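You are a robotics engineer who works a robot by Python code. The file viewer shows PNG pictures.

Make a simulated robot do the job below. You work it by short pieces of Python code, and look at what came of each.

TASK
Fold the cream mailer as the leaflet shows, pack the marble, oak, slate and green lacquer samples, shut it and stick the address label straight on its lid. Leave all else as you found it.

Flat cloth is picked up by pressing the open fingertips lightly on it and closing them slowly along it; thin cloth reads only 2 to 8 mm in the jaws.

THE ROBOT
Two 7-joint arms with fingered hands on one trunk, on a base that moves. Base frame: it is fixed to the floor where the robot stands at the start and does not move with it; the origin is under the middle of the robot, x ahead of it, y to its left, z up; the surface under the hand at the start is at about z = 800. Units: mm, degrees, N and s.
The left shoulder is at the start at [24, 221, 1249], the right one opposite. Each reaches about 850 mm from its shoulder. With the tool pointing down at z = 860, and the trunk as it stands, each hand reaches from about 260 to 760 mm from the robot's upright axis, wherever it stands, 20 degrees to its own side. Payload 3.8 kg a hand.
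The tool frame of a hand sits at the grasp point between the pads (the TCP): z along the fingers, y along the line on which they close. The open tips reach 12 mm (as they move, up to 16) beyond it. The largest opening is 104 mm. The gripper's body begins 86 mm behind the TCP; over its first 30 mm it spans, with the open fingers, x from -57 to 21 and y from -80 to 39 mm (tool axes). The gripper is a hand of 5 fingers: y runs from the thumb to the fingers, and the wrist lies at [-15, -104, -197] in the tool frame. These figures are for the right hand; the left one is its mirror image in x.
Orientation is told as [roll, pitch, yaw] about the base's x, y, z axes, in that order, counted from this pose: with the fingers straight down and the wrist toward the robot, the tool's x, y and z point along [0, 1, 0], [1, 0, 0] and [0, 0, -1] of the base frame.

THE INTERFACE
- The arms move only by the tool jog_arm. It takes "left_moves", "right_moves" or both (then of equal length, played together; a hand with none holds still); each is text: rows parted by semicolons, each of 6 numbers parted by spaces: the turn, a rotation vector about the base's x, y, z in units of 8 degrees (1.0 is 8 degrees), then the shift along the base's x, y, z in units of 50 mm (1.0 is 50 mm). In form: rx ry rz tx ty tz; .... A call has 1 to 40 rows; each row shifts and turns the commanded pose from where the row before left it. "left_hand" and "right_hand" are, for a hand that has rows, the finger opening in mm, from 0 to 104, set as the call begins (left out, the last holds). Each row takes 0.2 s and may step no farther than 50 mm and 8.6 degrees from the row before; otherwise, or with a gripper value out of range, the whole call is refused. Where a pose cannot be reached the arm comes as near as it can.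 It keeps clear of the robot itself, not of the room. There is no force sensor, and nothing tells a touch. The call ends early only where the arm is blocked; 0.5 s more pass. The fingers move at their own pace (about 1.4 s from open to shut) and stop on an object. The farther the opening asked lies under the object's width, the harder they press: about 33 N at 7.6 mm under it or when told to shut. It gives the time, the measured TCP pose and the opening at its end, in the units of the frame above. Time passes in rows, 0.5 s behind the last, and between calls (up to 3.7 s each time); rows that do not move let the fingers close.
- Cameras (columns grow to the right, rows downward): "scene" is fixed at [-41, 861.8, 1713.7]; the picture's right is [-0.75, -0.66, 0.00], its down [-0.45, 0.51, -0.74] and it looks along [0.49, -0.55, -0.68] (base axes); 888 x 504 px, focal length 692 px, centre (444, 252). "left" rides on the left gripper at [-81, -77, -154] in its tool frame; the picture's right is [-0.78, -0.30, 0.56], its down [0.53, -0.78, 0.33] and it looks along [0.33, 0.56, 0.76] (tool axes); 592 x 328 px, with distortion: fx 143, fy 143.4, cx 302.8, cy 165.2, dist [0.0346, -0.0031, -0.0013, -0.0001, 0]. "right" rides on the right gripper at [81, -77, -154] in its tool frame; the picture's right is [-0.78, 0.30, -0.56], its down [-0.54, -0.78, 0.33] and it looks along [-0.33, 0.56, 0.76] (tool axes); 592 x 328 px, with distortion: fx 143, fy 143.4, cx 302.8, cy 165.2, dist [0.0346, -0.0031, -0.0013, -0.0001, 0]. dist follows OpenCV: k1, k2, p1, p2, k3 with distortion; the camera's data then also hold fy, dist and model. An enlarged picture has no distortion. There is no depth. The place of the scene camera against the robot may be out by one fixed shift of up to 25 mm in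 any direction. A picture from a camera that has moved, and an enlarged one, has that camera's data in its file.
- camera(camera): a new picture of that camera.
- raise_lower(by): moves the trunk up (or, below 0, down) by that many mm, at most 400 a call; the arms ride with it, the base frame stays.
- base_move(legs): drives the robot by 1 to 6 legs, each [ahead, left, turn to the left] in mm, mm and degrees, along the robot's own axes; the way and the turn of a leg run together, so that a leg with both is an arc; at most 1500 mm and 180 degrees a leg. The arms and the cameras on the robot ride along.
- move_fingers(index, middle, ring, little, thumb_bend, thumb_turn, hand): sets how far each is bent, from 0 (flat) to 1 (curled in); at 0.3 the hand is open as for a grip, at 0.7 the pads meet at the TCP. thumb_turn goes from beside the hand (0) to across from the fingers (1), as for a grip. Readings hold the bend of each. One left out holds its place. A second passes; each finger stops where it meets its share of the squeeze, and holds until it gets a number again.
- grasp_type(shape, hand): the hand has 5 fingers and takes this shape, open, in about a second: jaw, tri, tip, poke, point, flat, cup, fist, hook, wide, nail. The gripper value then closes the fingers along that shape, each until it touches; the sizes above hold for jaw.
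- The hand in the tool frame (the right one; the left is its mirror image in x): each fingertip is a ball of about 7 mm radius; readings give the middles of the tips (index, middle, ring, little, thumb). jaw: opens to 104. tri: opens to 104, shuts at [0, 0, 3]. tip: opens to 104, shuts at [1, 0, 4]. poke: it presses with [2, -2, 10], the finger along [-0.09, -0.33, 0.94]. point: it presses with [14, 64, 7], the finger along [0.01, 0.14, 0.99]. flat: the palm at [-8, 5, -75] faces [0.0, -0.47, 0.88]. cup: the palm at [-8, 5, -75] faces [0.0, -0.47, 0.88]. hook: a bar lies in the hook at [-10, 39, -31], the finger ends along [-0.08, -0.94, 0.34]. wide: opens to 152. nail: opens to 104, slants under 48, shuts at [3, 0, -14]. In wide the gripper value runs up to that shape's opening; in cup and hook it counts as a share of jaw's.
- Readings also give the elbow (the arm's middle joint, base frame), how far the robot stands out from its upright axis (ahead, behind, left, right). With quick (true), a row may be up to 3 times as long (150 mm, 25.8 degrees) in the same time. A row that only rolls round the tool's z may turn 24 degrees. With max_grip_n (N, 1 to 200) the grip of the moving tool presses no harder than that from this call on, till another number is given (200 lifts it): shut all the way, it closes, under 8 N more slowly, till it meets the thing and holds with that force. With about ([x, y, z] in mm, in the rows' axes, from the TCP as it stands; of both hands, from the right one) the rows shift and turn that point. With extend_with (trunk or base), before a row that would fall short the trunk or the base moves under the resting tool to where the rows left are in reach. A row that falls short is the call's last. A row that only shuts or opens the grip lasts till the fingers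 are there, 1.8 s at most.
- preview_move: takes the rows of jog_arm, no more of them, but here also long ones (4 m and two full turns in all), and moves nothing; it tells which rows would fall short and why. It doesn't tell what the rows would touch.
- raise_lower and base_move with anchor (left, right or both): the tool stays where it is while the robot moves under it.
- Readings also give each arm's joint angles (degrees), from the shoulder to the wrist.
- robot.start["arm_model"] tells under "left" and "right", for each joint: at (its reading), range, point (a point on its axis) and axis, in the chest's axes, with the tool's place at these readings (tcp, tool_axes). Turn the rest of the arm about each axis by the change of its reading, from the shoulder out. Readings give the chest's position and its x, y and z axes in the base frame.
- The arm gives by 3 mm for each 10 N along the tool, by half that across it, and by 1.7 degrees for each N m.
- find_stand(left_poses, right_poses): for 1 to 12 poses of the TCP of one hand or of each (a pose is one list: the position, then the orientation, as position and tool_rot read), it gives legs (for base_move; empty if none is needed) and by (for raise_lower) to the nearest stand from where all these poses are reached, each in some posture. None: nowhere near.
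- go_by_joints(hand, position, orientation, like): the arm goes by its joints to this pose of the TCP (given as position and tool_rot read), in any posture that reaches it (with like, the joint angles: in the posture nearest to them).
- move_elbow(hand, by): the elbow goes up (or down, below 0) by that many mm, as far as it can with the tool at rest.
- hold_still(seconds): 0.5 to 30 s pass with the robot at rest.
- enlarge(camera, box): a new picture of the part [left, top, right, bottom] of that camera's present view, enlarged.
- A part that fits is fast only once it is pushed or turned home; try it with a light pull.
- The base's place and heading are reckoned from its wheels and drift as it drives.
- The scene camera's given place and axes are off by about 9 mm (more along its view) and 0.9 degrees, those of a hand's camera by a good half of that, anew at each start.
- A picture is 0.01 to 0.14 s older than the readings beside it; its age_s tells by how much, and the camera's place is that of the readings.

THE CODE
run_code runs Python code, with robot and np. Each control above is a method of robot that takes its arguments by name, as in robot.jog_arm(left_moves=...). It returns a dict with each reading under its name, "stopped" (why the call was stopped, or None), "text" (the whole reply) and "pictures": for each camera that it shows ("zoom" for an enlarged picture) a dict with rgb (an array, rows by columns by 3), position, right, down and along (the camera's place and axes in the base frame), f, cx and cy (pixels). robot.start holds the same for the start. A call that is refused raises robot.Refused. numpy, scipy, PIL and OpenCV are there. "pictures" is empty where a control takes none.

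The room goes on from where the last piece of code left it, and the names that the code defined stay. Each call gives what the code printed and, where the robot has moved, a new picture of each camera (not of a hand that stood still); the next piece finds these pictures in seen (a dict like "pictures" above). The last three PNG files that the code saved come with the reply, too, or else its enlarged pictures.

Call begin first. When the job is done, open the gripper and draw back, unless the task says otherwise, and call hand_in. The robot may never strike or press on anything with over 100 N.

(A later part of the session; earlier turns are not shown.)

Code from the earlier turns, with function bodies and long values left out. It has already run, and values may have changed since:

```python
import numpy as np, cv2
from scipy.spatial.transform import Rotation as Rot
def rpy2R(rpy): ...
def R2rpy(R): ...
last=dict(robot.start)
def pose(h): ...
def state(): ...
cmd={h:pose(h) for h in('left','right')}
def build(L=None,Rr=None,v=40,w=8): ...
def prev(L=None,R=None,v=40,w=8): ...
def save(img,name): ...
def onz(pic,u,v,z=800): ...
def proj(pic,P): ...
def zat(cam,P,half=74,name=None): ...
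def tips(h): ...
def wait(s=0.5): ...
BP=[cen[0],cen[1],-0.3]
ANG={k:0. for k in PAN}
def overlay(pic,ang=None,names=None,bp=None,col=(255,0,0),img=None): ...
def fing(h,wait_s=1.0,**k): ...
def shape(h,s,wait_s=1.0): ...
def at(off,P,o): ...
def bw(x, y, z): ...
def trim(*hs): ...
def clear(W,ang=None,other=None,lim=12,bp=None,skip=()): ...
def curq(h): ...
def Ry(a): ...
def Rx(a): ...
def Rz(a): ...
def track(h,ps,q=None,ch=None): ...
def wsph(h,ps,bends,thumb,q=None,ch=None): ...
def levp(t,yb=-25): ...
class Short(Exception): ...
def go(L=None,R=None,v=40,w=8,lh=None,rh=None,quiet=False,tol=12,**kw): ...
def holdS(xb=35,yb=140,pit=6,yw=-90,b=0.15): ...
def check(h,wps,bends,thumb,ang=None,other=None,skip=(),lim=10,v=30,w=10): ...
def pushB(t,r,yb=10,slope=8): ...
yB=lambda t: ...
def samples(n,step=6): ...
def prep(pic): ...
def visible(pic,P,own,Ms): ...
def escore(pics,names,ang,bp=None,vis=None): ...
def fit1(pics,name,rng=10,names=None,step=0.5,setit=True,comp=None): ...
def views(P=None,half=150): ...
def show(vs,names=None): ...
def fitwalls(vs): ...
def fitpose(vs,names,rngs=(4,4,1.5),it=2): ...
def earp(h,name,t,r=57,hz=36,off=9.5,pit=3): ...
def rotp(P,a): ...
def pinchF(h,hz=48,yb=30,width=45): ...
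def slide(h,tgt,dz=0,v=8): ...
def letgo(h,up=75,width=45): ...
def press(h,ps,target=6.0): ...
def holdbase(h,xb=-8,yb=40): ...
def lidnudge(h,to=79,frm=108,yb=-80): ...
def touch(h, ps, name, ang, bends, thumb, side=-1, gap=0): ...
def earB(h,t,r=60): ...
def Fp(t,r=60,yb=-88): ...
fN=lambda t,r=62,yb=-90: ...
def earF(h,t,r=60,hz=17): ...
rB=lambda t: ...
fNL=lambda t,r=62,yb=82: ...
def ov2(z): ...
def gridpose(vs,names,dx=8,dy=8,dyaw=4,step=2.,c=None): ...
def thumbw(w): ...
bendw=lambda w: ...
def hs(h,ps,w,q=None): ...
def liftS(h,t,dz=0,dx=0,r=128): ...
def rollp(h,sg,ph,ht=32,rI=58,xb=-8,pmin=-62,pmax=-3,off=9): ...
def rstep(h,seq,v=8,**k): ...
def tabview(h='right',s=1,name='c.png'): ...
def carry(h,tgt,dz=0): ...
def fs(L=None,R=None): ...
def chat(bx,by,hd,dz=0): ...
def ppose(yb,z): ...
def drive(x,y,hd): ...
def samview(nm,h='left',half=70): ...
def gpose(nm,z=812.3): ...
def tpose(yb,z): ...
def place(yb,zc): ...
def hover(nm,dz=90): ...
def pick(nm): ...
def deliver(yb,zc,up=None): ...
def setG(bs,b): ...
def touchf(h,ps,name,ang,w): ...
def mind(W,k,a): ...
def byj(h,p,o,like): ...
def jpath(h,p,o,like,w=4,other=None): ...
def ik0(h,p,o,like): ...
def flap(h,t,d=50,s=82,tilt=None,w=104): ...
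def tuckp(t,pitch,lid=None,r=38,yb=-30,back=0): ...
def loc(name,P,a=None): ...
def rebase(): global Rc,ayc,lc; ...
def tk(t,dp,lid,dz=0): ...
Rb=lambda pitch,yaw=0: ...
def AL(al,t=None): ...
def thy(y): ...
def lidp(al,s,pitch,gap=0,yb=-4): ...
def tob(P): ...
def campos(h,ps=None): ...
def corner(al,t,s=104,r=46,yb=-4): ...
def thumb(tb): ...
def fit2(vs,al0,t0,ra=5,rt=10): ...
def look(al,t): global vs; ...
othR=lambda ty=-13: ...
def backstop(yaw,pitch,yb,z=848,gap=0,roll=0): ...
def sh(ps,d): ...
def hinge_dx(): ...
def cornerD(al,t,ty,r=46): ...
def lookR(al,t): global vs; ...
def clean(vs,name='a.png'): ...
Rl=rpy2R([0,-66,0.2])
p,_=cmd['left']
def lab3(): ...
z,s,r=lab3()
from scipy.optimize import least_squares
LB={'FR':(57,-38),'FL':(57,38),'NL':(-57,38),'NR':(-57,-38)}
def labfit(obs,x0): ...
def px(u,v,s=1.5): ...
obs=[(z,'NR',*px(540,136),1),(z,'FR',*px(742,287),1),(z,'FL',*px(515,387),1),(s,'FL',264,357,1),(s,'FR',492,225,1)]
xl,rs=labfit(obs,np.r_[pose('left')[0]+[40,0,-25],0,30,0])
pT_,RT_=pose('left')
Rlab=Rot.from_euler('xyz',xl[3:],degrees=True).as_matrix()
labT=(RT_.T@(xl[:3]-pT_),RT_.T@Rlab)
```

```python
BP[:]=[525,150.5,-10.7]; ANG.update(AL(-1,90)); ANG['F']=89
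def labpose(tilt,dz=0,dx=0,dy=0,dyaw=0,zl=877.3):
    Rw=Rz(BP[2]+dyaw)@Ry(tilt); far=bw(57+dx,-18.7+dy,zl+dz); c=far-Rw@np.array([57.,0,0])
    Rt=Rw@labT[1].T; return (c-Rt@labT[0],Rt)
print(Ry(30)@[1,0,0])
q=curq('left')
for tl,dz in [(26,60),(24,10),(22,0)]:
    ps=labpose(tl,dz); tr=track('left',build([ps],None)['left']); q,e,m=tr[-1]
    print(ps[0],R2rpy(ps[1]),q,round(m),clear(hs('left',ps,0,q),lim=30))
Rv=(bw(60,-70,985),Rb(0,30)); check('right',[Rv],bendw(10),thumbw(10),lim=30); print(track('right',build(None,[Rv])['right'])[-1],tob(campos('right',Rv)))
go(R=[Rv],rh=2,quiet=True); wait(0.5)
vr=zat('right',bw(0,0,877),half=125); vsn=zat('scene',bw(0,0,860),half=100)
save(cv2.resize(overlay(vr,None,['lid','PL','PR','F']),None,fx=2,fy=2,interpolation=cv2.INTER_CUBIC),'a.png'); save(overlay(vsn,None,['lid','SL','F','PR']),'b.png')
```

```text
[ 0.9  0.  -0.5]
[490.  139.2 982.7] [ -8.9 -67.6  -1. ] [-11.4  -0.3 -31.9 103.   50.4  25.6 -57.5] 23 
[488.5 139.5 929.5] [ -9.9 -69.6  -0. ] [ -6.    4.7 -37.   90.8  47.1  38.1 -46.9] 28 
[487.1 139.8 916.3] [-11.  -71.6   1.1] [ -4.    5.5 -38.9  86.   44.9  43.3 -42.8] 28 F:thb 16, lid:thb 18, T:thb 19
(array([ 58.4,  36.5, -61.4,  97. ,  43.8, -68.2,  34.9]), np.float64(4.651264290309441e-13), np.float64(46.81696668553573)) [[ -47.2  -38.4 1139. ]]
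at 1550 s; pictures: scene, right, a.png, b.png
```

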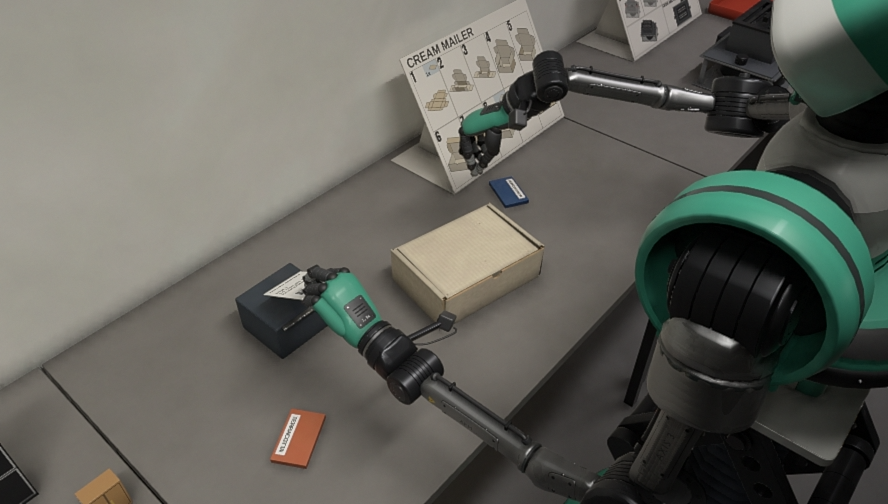

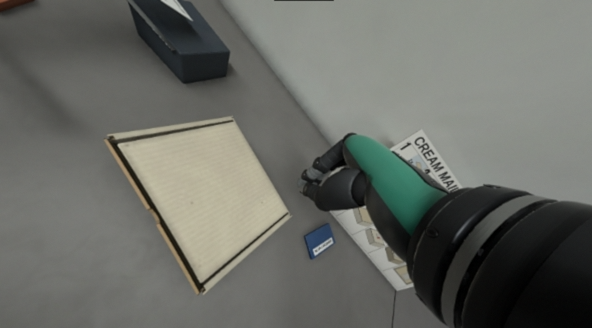

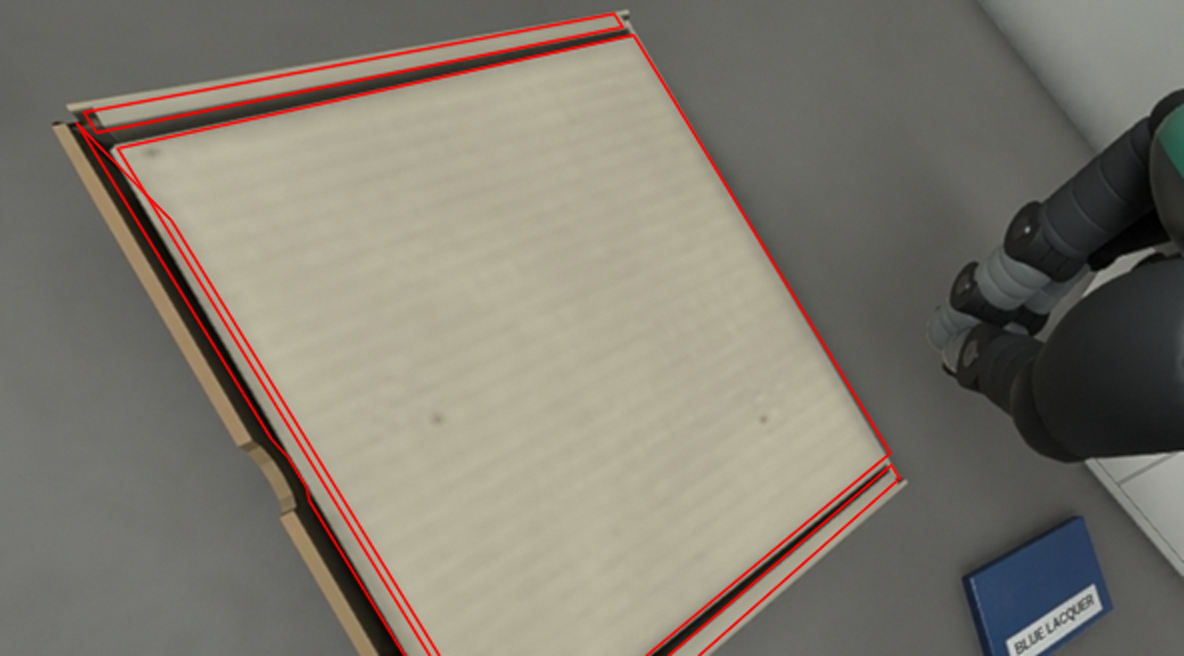

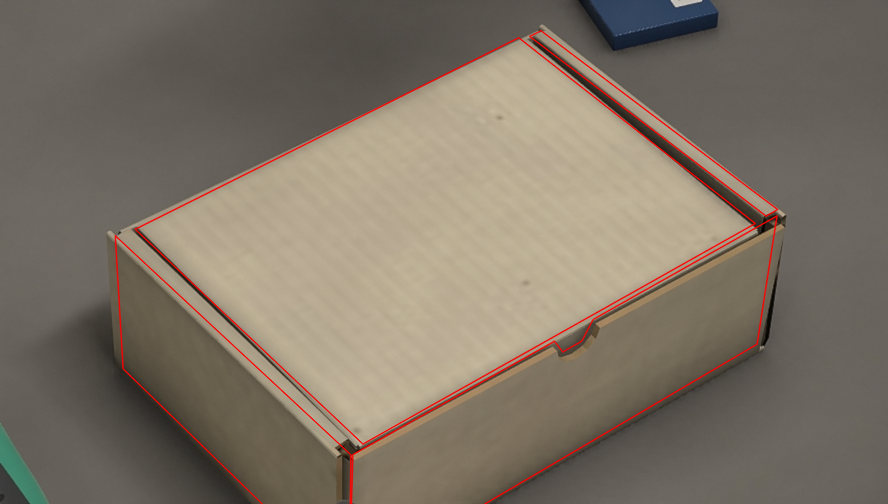

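```python
hv=labpose(24,20)
wp=[(np.array([545,400,985.]),Rl),labpose(26,55,dy=120),labpose(25,45),hv]
oth=hs('right',cmd['right'],2,curq('right'))
check('left',wp,bendw(0),thumbw(0),other=oth,lim=25); prev(L=wp)
go(L=wp,v=20,w=4,quiet=True); trim('left'); wait(0.8); state(); print(pose('left')[0]-cmd['left'][0],last['left_fingertips'])
def labnow():
    p,Rr=pose('left'); return p+Rr@labT[0],Rr@labT[1]
def labviews(c=None,Rw=None):
    if c is None: c,Rw=labnow()
    vr=zat('right',bw(0,-15,885),half=100); vsn=zat('scene',bw(0,0,880),half=90); vl=zat('left',c,half=70)
    out=[]
    for v,sc in ((vr,2),(vsn,1),(vl,1.5)):
        im=cv2.resize(overlay(v,None,['lid']),None,fx=sc,fy=sc,interpolation=cv2.INTER_CUBIC)
        for k in LB: cv2.circle(im,tuple(int(round((x+.5)*sc-.5)) for x in proj(v,c+Rw@np.r_[LB[k],0])[0]),5,(0,0,255),1)
        out.append(im)
    for im,n in zip(out,('a.png','b.png','c.png')): save(im,n)
    return vr,vsn,vl
vr,vsn,vl=labviews()
```

```text
every row is in reach
left fingertips at the last pose, as now bent (base frame): [[492.0, 132.0, 941.0], [494.0, 148.0, 941.0], [430.0, 175.0, 956.0], [426.0, 188.0, 955.0], [487.0, 139.0, 932.0]]
left [489.5, 139.6, 937.4] [-9.7, -69.4, -0.2] w 0.0 tri J [0.3, 12.3, -46.5, 92.9, 64.2, 44.4, -56.8] el [44.3, 417.4, 978.1]
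right [569.4, 70.0, 985.2] [-0.2, -0.2, 19.3] w 0.1 jaw J [51.9, 33.6, -52.9, 97.8, 39.5, -72.1, 30.8] el [245.5, -205.6, 1121.5]
t 1556.8 base [20.6, 152.3, 0.1] chest [-2.9, 154.7, 1270.3] stopped None
[ 1.   0.1 -2.1] [[-9.1, 4.2, 3.8], [7.6, 4.3, 3.2], [24.9, -4.2, -65.0], [36.9, -6.3, -70.6], [-0.6, -5.8, 1.4]]
at 1557 s; pictures: scene, left, a.png, b.png, c.png
```

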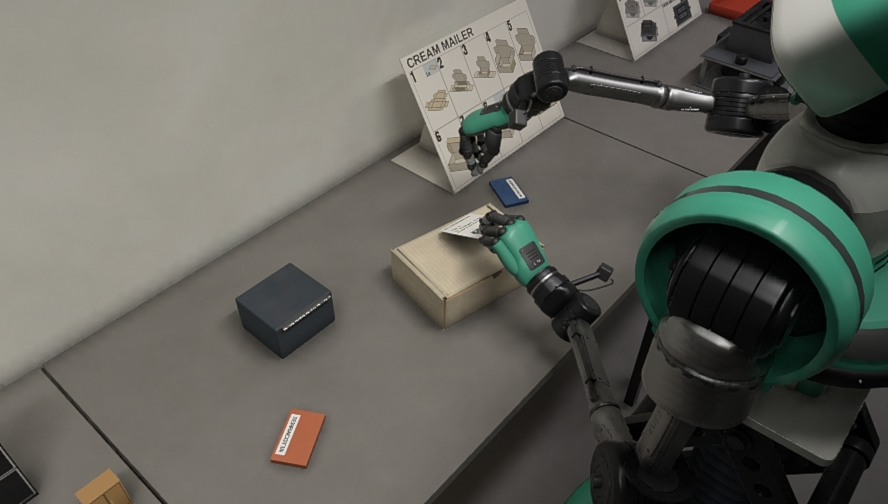

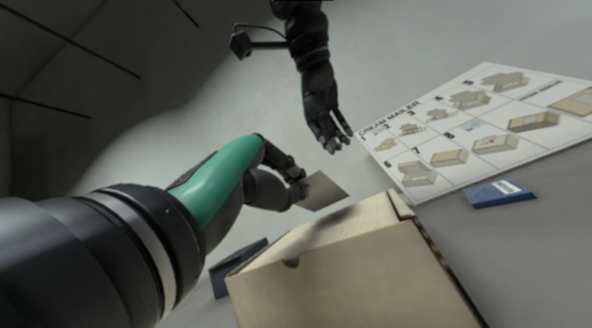

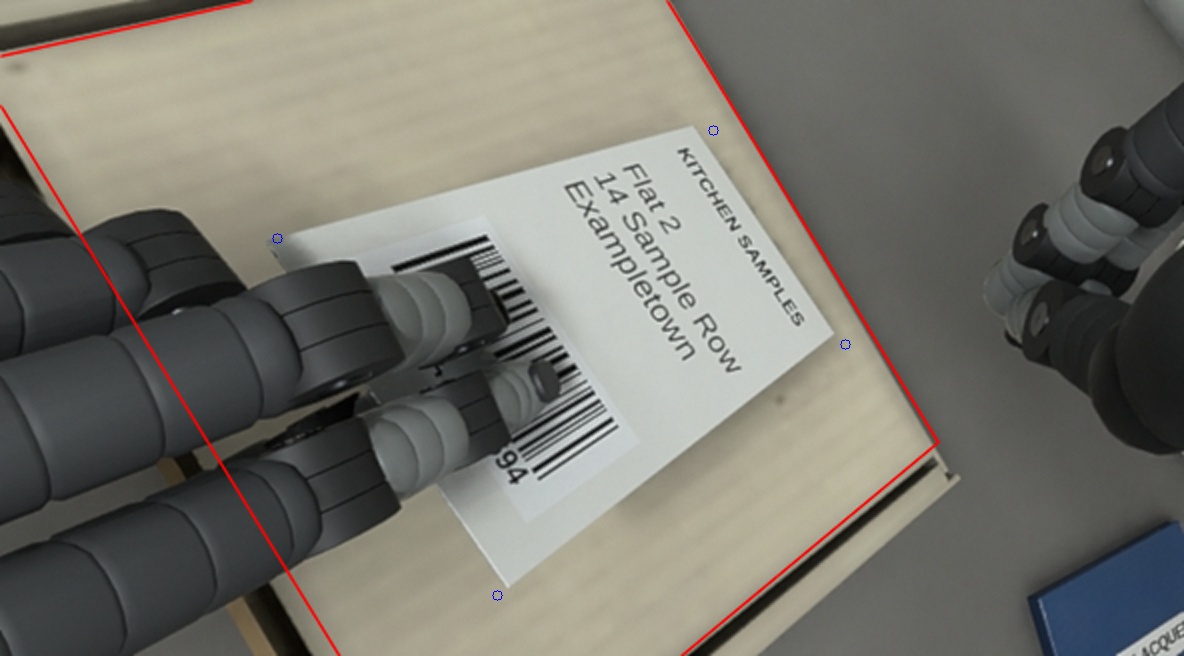

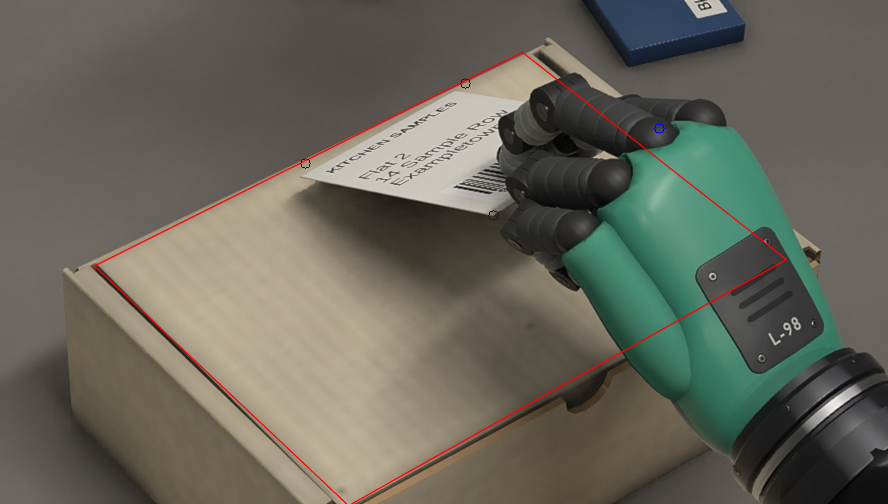

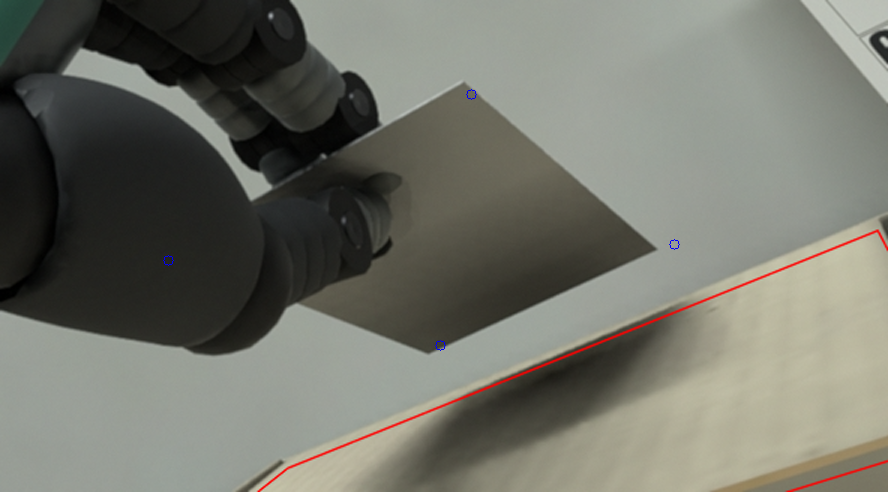

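```python
def refit(obs):
    global labT
    c,Rw=labnow(); x,rs=labfit(obs,np.r_[c,Rot.from_matrix(Rw).as_euler('xyz',degrees=True)])
    p,Rr=pose('left'); Rw=Rot.from_euler('xyz',x[3:],degrees=True).as_matrix(); labT=(Rr.T@(x[:3]-p),Rr.T@Rw)
    print('res',rs); print('roll,tilt,yaw rel box',x[3],x[4],x[5]-BP[2]); print({k:tob(x[:3]+Rw@np.r_[LB[k],0])[0].round(1).tolist() for k in LB})
    print('tips in label',(tips('left')[[0,1,4]]-x[:3])@Rw)
refit([(vr,'FL',*px(693,126,2),1),(vr,'FR',*px(833,334,2),1),(vr,'NR',*px(508,587,2),1),(vr,'NL',*px(268,243,2),.5),(vsn,'FL',300,177,.7),(vsn,'FR',456,91,.7),(vl,'NR',*px(464,82),.6),(vl,'FR',*px(657,249),.6),(vl,'FL',*px(429,353),.6)])
for tl,dz in [(25,8),(24,0)]:
    ps=labpose(tl,dz); q=track('left',[ps])[0][0]; print(ps[0],R2rpy(ps[1]),np.degrees(np.arccos(-ps[1][2,2])),clear(hs('left',ps,0,q),lim=30))
```

```text
res [ 0.3 -1.1  1.2 -0.6 -0.4  0.1 -1.1 -1.4  1.4 -1.  -0.1 -1.   0.6 -0.5  1.4  1.8 -0.9  2.1]
roll,tilt,yaw rel box -0.6151284031698521 26.3323642777446 2.269792173978729
{'FR': [57.6, -52.0, 893.9], 'FL': [54.3, 23.9, 893.2], 'NL': [-47.8, 19.8, 943.7], 'NR': [-44.4, -56.1, 944.5]}
tips in label [[-39.1  -8.8   4.8]
 [-39.1   7.9   4.2]
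 [-40.1  -0.6  -5.7]]
[489.3 138.5 927.1] [ -8.6 -70.8  -3.8] 71.01827189520658 F:thenar 27, lid:thb 30, T:thb 30
[488.6 138.7 917.5] [ -9.  -71.8  -3.4] 72.01755933290538 F:thenar 17, lid:thb 19, T:thb 19
at 1557 s; pictures: none, as the robot has not moved
```

```python
shape('right','poke',0.5); print(last['right_fingertips'])
go(L=[labpose(24.5,8)],v=5,w=2,quiet=True); trim('left'); wait(0.6); print(pose('left')[0]-cmd['left'][0])
vr,vsn,vl=labviews()
```

```text
[[1.8, 0.7, 3.0], [-8.4, -3.6, -47.3], [-24.8, -6.3, -54.6], [-37.0, -7.6, -60.9], [7.0, -2.9, -39.9]]
[ 1.3 -2.9  2.2]
at 1561 s; pictures: scene, left, a.png, b.png, c.png
```

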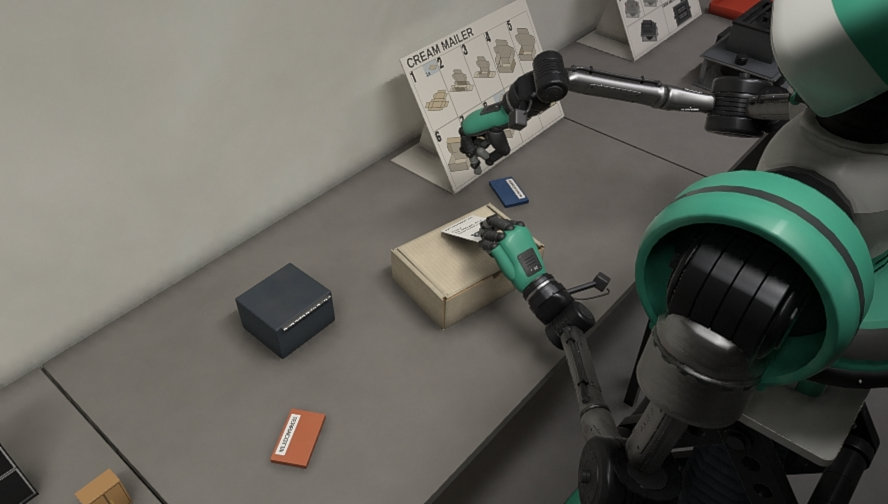

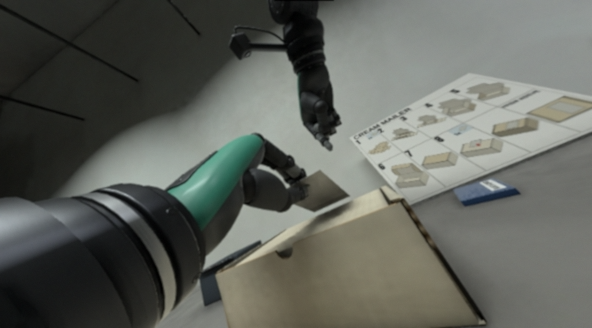

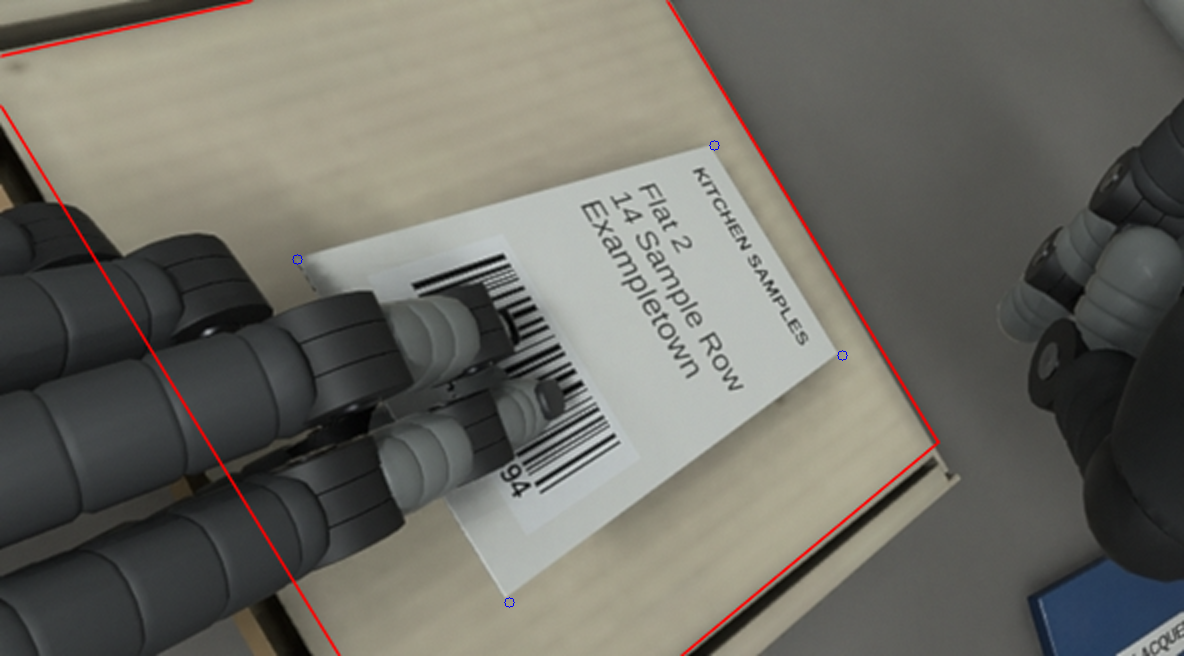

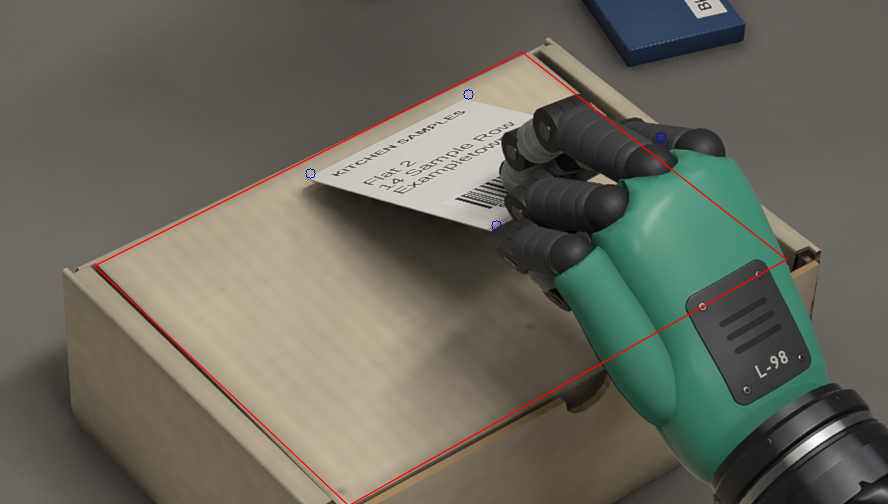

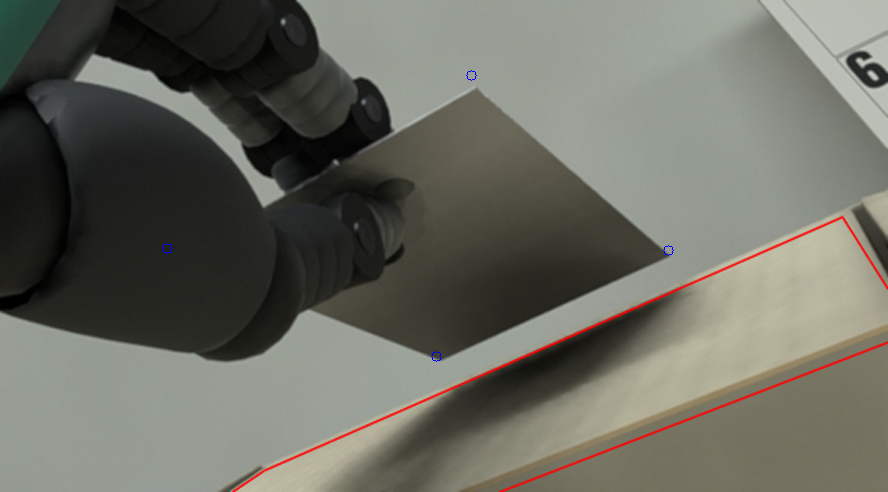

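```python
def refit2(obs):
    global labT
    p,Rr=cmd['left']; c,Rw=labnow(); x,rs=labfit(obs,np.r_[c,Rot.from_matrix(Rw).as_euler('xyz',degrees=True)])
    Rw=Rot.from_euler('xyz',x[3:],degrees=True).as_matrix(); labT=(Rr.T@(x[:3]-p),Rr.T@Rw)
    print('res',rs); print('roll,tilt,yaw rel box',x[3],x[4],x[5]-BP[2]); print({k:tob(x[:3]+Rw@np.r_[LB[k],0])[0].round(1).tolist() for k in LB})
refit2([(vr,'FL',*px(712,146,2),1),(vr,'FR',*px(838,351,2),1),(vr,'NR',*px(507,598,2),1),(vr,'NL',*px(300,258,2),.5),(vsn,'FL',306,180,.7),(vsn,'FR',464,99,.7)])
# lid edges in the right view, to check the box yaw
for a,b in [((667,0),(937,443)),((0,52),(250,0)),((937,445),(683,655))]:
    A1=onz(vr,*px(*a,2),877); A2=onz(vr,*px(*b,2),877); d=tob(A2)[0]-tob(A1)[0]; print(tob(A1)[0],tob(A2)[0],np.degrees(np.arctan2(d[1],d[0])))
```

```text
res [-0.3 -0.5  0.7  0.6  0.1 -0.6 -0.5  0.6  0.3 -0.4  0.1  0.5]
roll,tilt,yaw rel box 0.08158583123733158 23.95436244972671 0.24936945281707246
{'FR': [59.7, -58.2, 884.5], 'FL': [59.4, 17.8, 884.6], 'NL': [-44.8, 17.4, 930.9], 'NR': [-44.5, -58.6, 930.8]}
[ 76.2  70.2 877. ] [  75.6 -101.8  877. ] -90.18617253562248
[-67.7 100.9 877. ] [-22.8 100.6 877. ] -0.29580538569990056
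[  75.2 -102.3  877. ] [ -17.1 -101.6  877. ] 179.56269018452087
at 1561 s; pictures: none, as the robot has not moved
```

```python
td=labpose(24,-0.7,dyaw=-0.4); far=bw(57,-18.7,876.6); eyb=Rz(BP[2])@np.array([0,1.,0])
Pp=td[0]+td[1]@np.array([0,-1,3.])
def arcp(dt,dp):
    Q=Rot.from_rotvec(-eyb*np.radians(dt)).as_matrix(); P=far+Q@(Pp-far)
    return at([0,-1,3.],P,Rot.from_rotvec(eyb*np.radians(dp)).as_matrix()@td[1])
for dt,dp in [(0,0),(4,2),(8,4),(10.5,5.5)]:
    ps=arcp(dt,dp); q=track('left',[ps])[0][0]; print(ps[0],round(np.degrees(np.arccos(-ps[1][2,2])),1),clear(hs('left',ps,0,q),lim=12))
go(L=[td],v=2,w=1,quiet=True); wait(0.5)
go(L=[arcp(4,2),arcp(7.5,4)],v=2,w=1,quiet=True); wait(0.6); print(pose('left')[0]-cmd['left'][0],last['left_fingertips'])
def labviews2(tilt):
    Rw=Rz(BP[2])@Ry(tilt); return labviews(bw(57,-18.7,877.3)-Rw@np.array([57.,0,0]),Rw)
vr,vsn,vl=labviews2(16.5)
```

```text
[486.9 141.5 918.4] 71.5 
[484.5 142.  912.1] 69.5 
[482.5 142.4 905.6] 67.5 F:thb 9, lid:thb 9, T:thb 10
[481.5 142.6 901.5] 66.0 F:thb 6, lid:thb 6, T:thb 7
[ 0.7 -0.9  0.3] [[-9.1, 4.2, 3.8], [7.6, 4.3, 3.2], [24.9, -4.2, -65.0], [36.9, -6.3, -70.6], [0.0, -7.1, 1.5]]
at 1565 s; pictures: scene, left, a.png, b.png, c.png
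```

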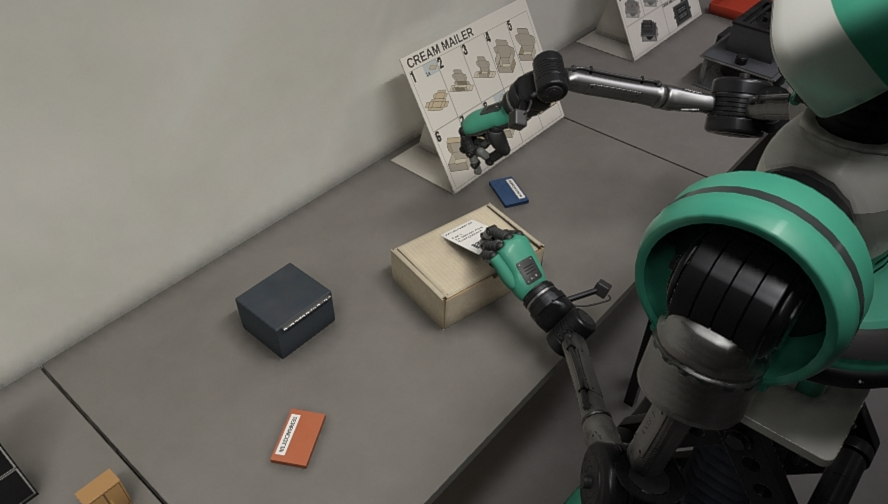

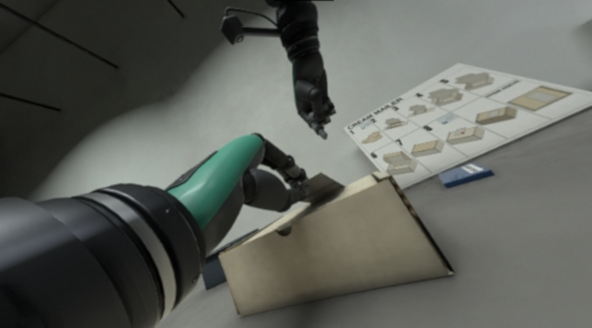

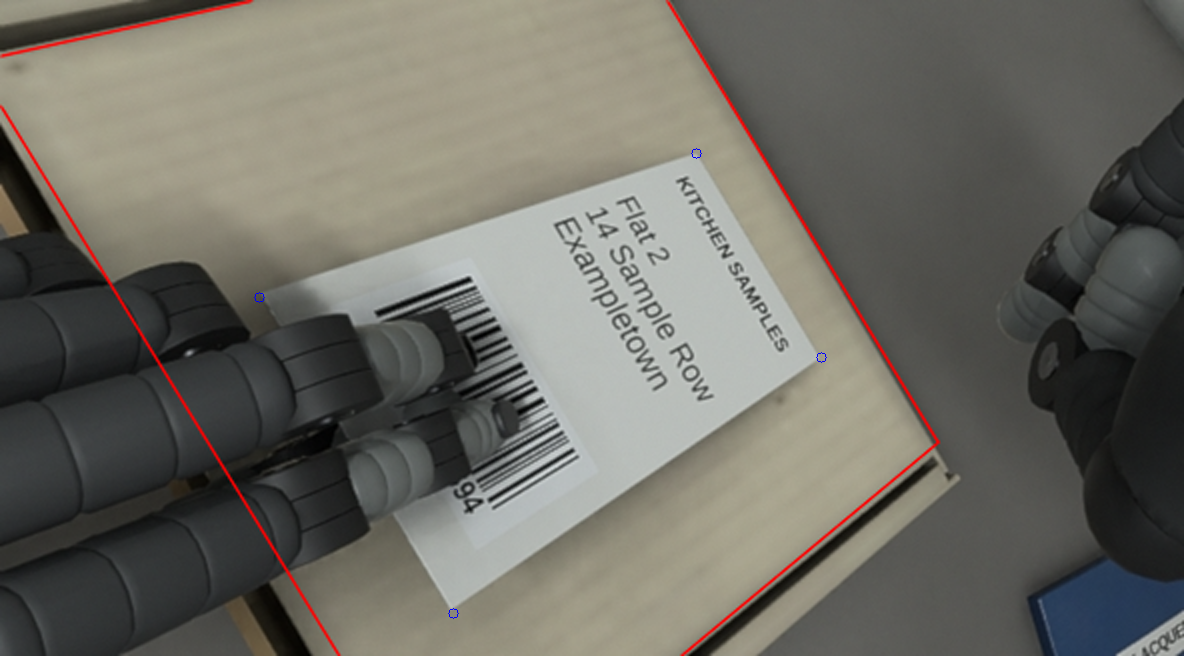

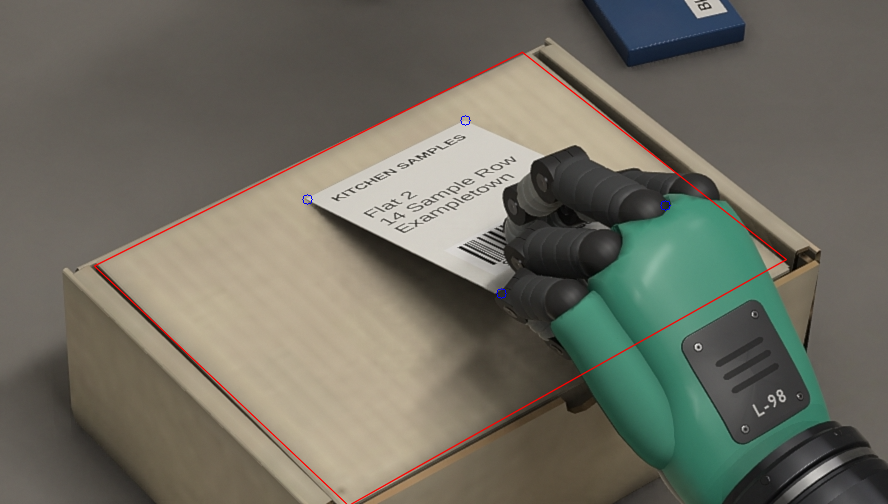

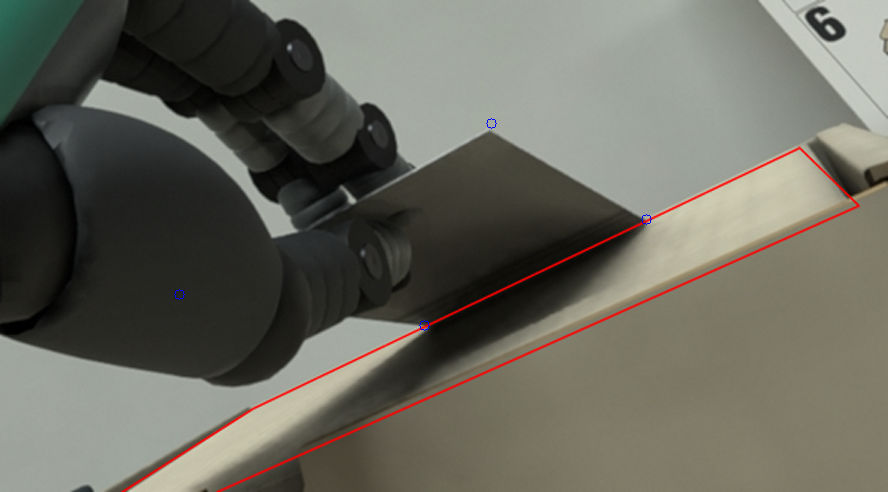

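```python
go(L=[arcp(11,5.5)],v=2,w=1,quiet=True)
PO=np.array([1.8,0.7,3.0]); Rp=Rb(0,35)
def pk(xb,yb,z): return at(PO,bw(xb,yb,z),Rp)
BNp=[0.72,0.95,0.95,0.95]
wp=[pk(45,-25,940),pk(45,-18.7,897)]
check('right',wp+[pk(45,-18.7,886)],BNp,'poke',other=hs('left',cmd['left'],0,curq('left')),lim=6)
go(R=wp,v=15,quiet=True); trim('right'); print(tob(tips('right')[0]))
go(R=[pk(45,-18.7,883)],v=2.5,quiet=True); wait(0.6); print(pose('right')[0]-cmd['right'][0],last['right_fingertips'][0],tob(tips('right')[0]))
vr,vsn,vl=labviews2(12.5)
```

```text
5 / 6 [565.8 121.8 889. ] lid:idxT 4
[[ 44.6 -18.9 897. ]]
[-0.1 -0.2  6.6] [2.0, 0.3, 3.3] [[ 44.5 -19.  889.3]]
at 1571 s; pictures: scene, right, left, a.png, b.png, c.png
```

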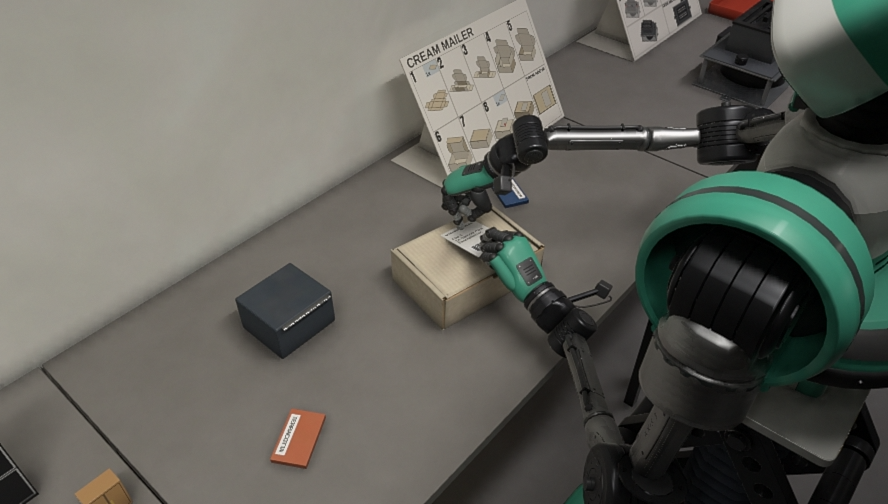

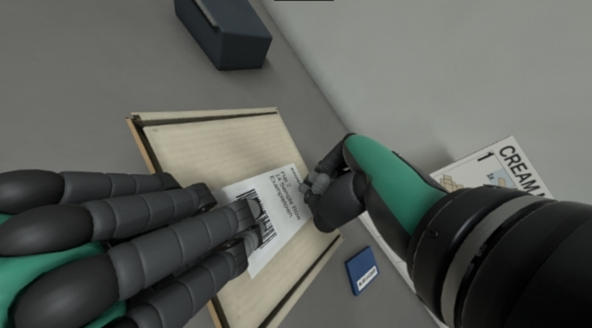

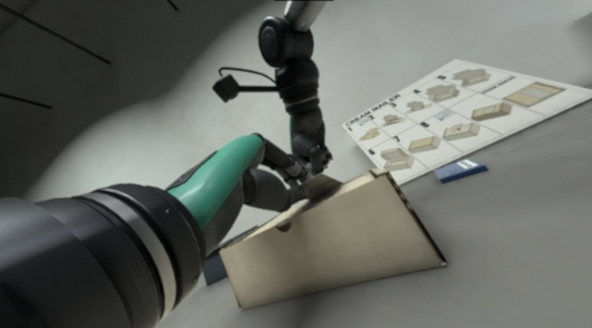

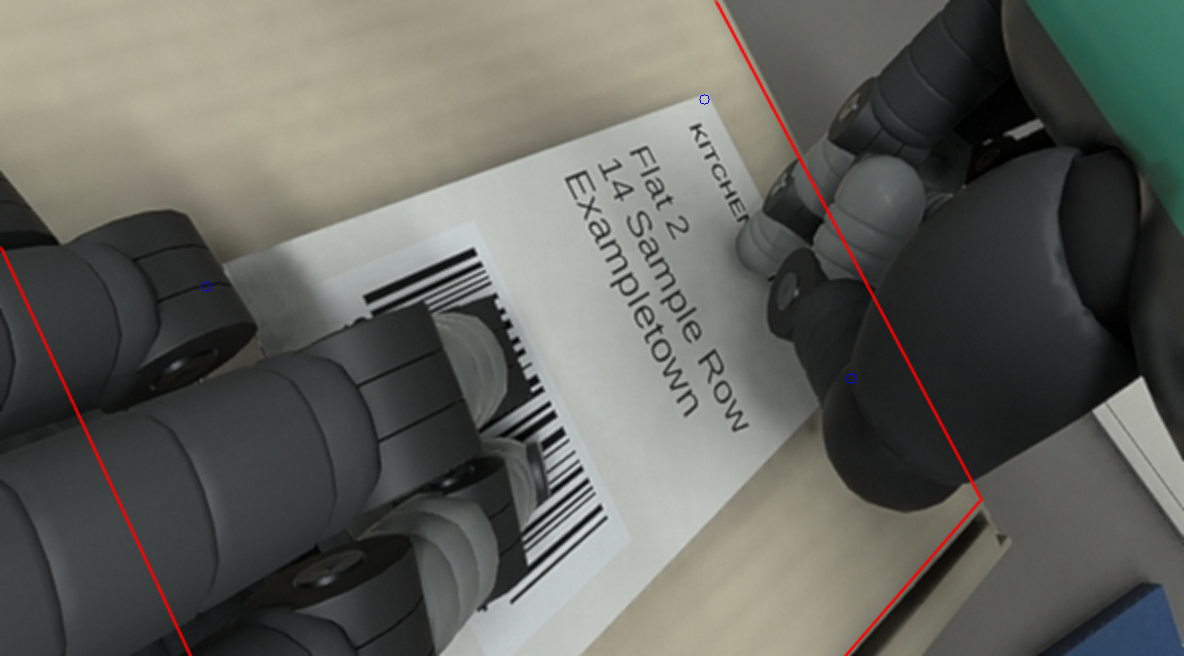

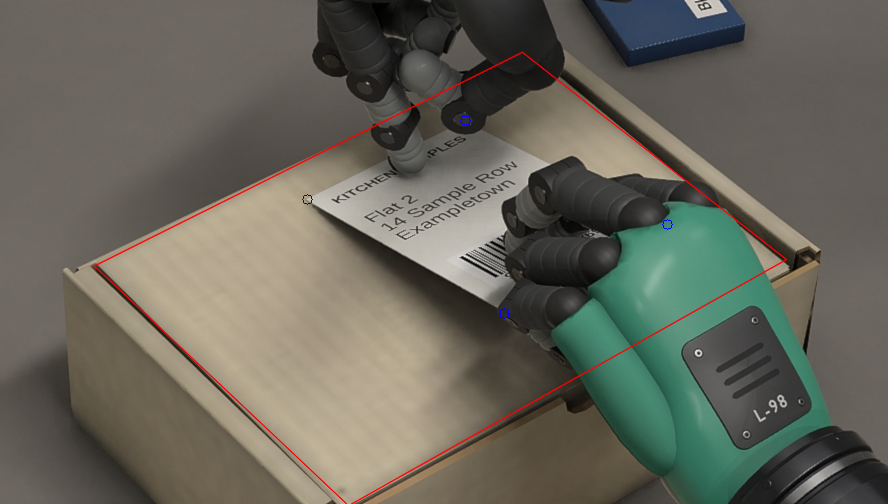

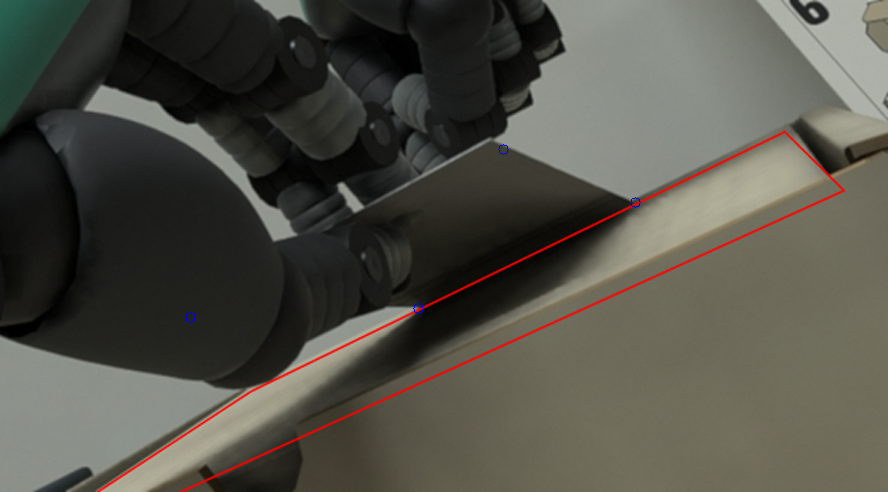

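```python
go(R=[pk(45,-18.7,884)],v=2,quiet=True)
fing('left',0.8,index=0.5,middle=0.5)
pL,RL=cmd['left']; exb=Rz(BP[2])@np.array([1.,0,0])
go(L=[(pL-exb*20,RL),(pL-exb*42+[0,0,2],RL)],v=4,quiet=True); wait(0.8)
print(pose('right')[0]-cmd['right'][0],tob(tips('right')[0]),tob(tips('left')[4]))
vr,vsn,vl=labviews2(-1)
```

```text
left [0.57, 0.52, 1.0, 1.0, 0.7, 1.0] [[-11.9, 21.2, 5.5], [5.9, 29.4, 3.4], [24.9, -4.2, -65.0], [37.0, -5.5, -70.7], [0.7, -8.4, 3.3]]
[-1.6  0.8  1. ] [[ 40.1 -19.  886.2]] [[-81.8 -18.2 896.2]]
at 1577 s; pictures: scene, right, left, a.png, b.png, c.png
```

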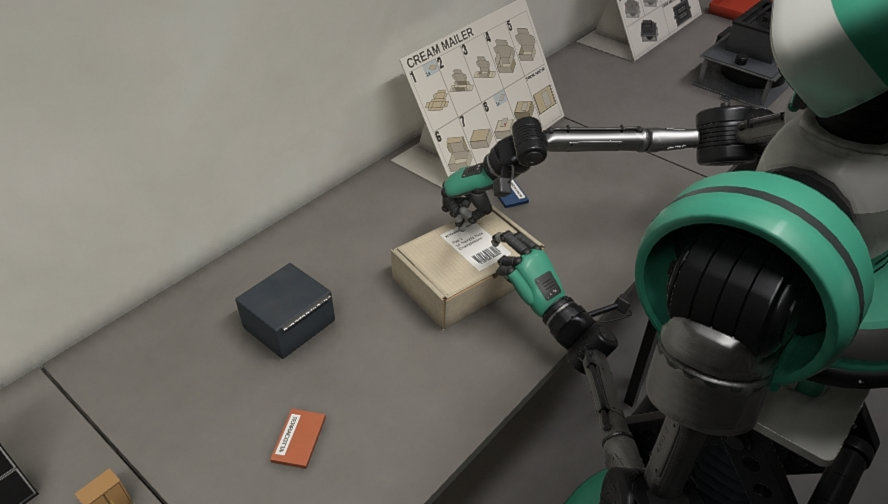

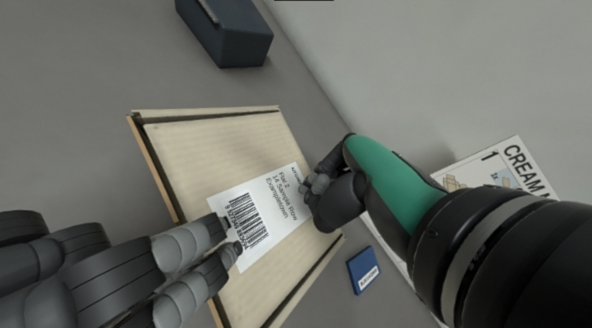

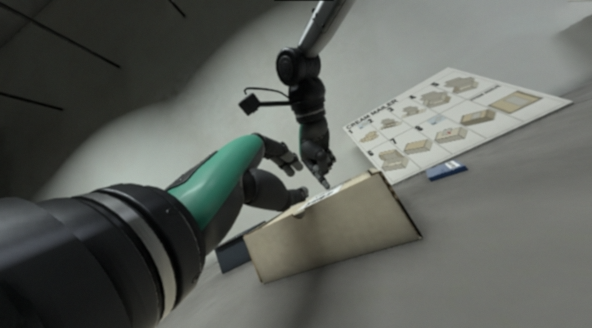

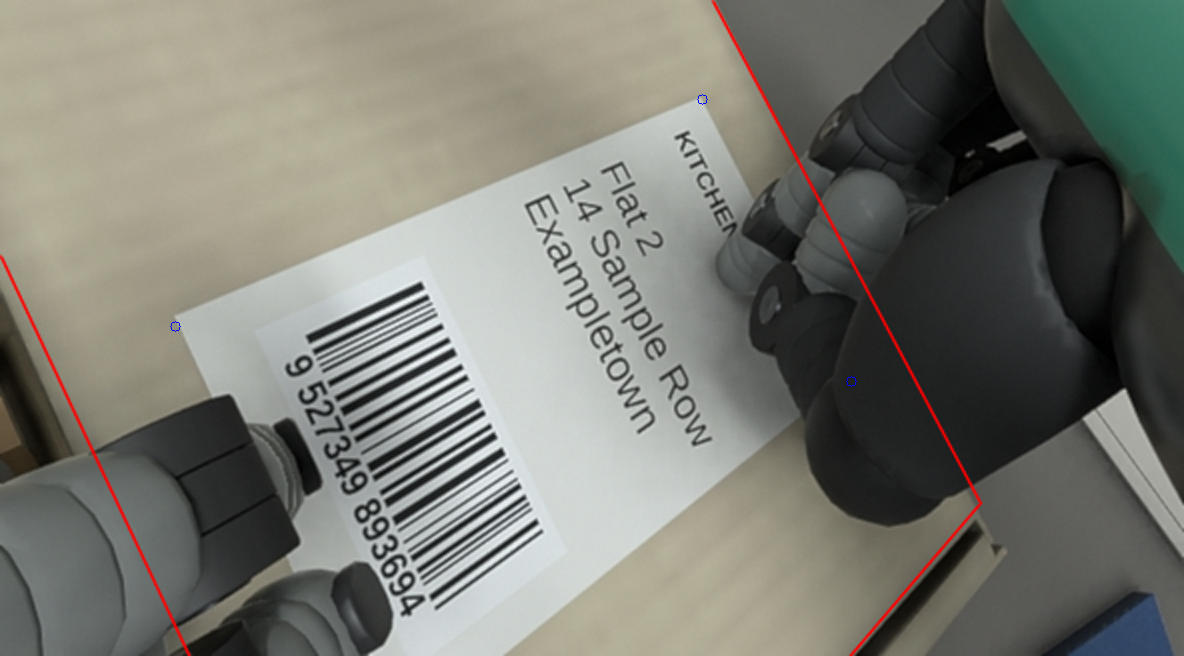

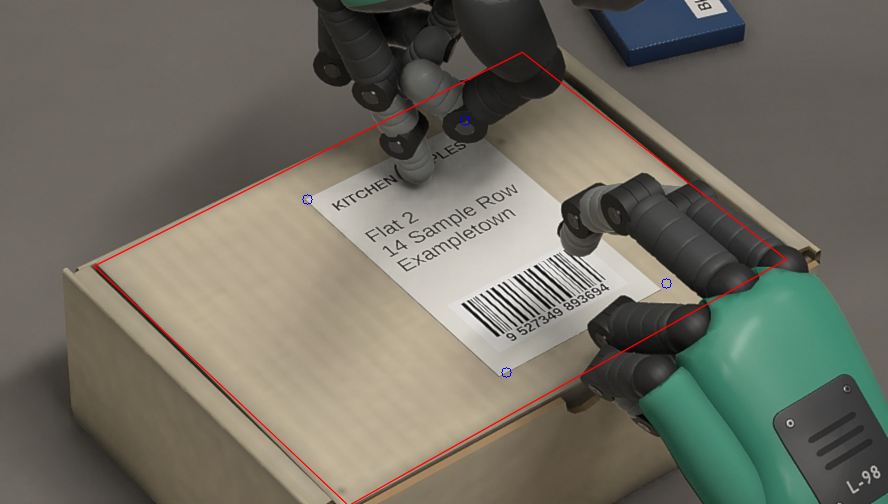

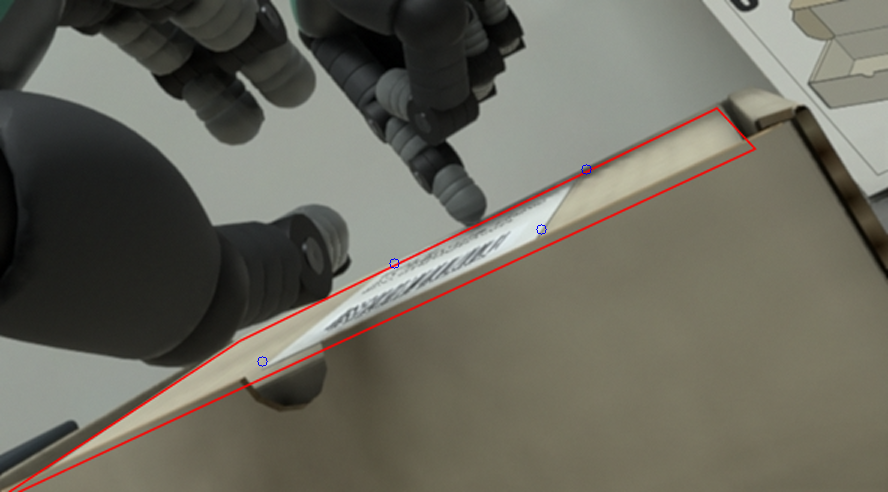

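```python
pL,RL=cmd['left']
wl=[(pL-exb*8+[0,0,25],RL),(np.array([445,260,950.]),rpy2R([0,-58,-10])),(np.array([470,380,950.]),rpy2R([0,-45,-25]))]
check('left',wl,[.5,.5,1,1],thumbw(0),other=wsph('right',cmd['right'],BNp,'poke',curq('right')),lim=10)
go(L=wl,v=25,quiet=True)
go(R=[pk(41,-18.7,897)],v=6,quiet=True)
def pat(xb,yb,z=881.5):
    go(R=[pk(xb,yb,897)],v=25,quiet=True); go(R=[pk(xb,yb,887),pk(xb,yb,z),pk(xb,yb,z),pk(xb,yb,z)],v=5,quiet=True)
    print((xb,yb),'give',(pose('right')[0]-cmd['right'][0]).round(1),tob(tips('right')[0])[0]); go(R=[pk(xb,yb,897)],v=10,quiet=True)
for xb,yb in [(0,-18.7),(-42,-18.7)]: pat(xb,yb)
v=zat('left',bw(0,0,877),half=80); save(cv2.resize(v['rgb'],None,fx=1.5,fy=1.5,interpolation=cv2.INTER_CUBIC),'a.png'); save(zat('scene',bw(0,0,860),half=100)['rgb'],'b.png')
```

```text
(0, -18.7) give [-0.2 -1.   2. ] [ -0.4 -19.3 883.9]
(-42, -18.7) give [-1.2  1.5  0.5] [-45.  -19.2 882.2]
at 1587 s; pictures: scene, right, left, a.png, b.png
```

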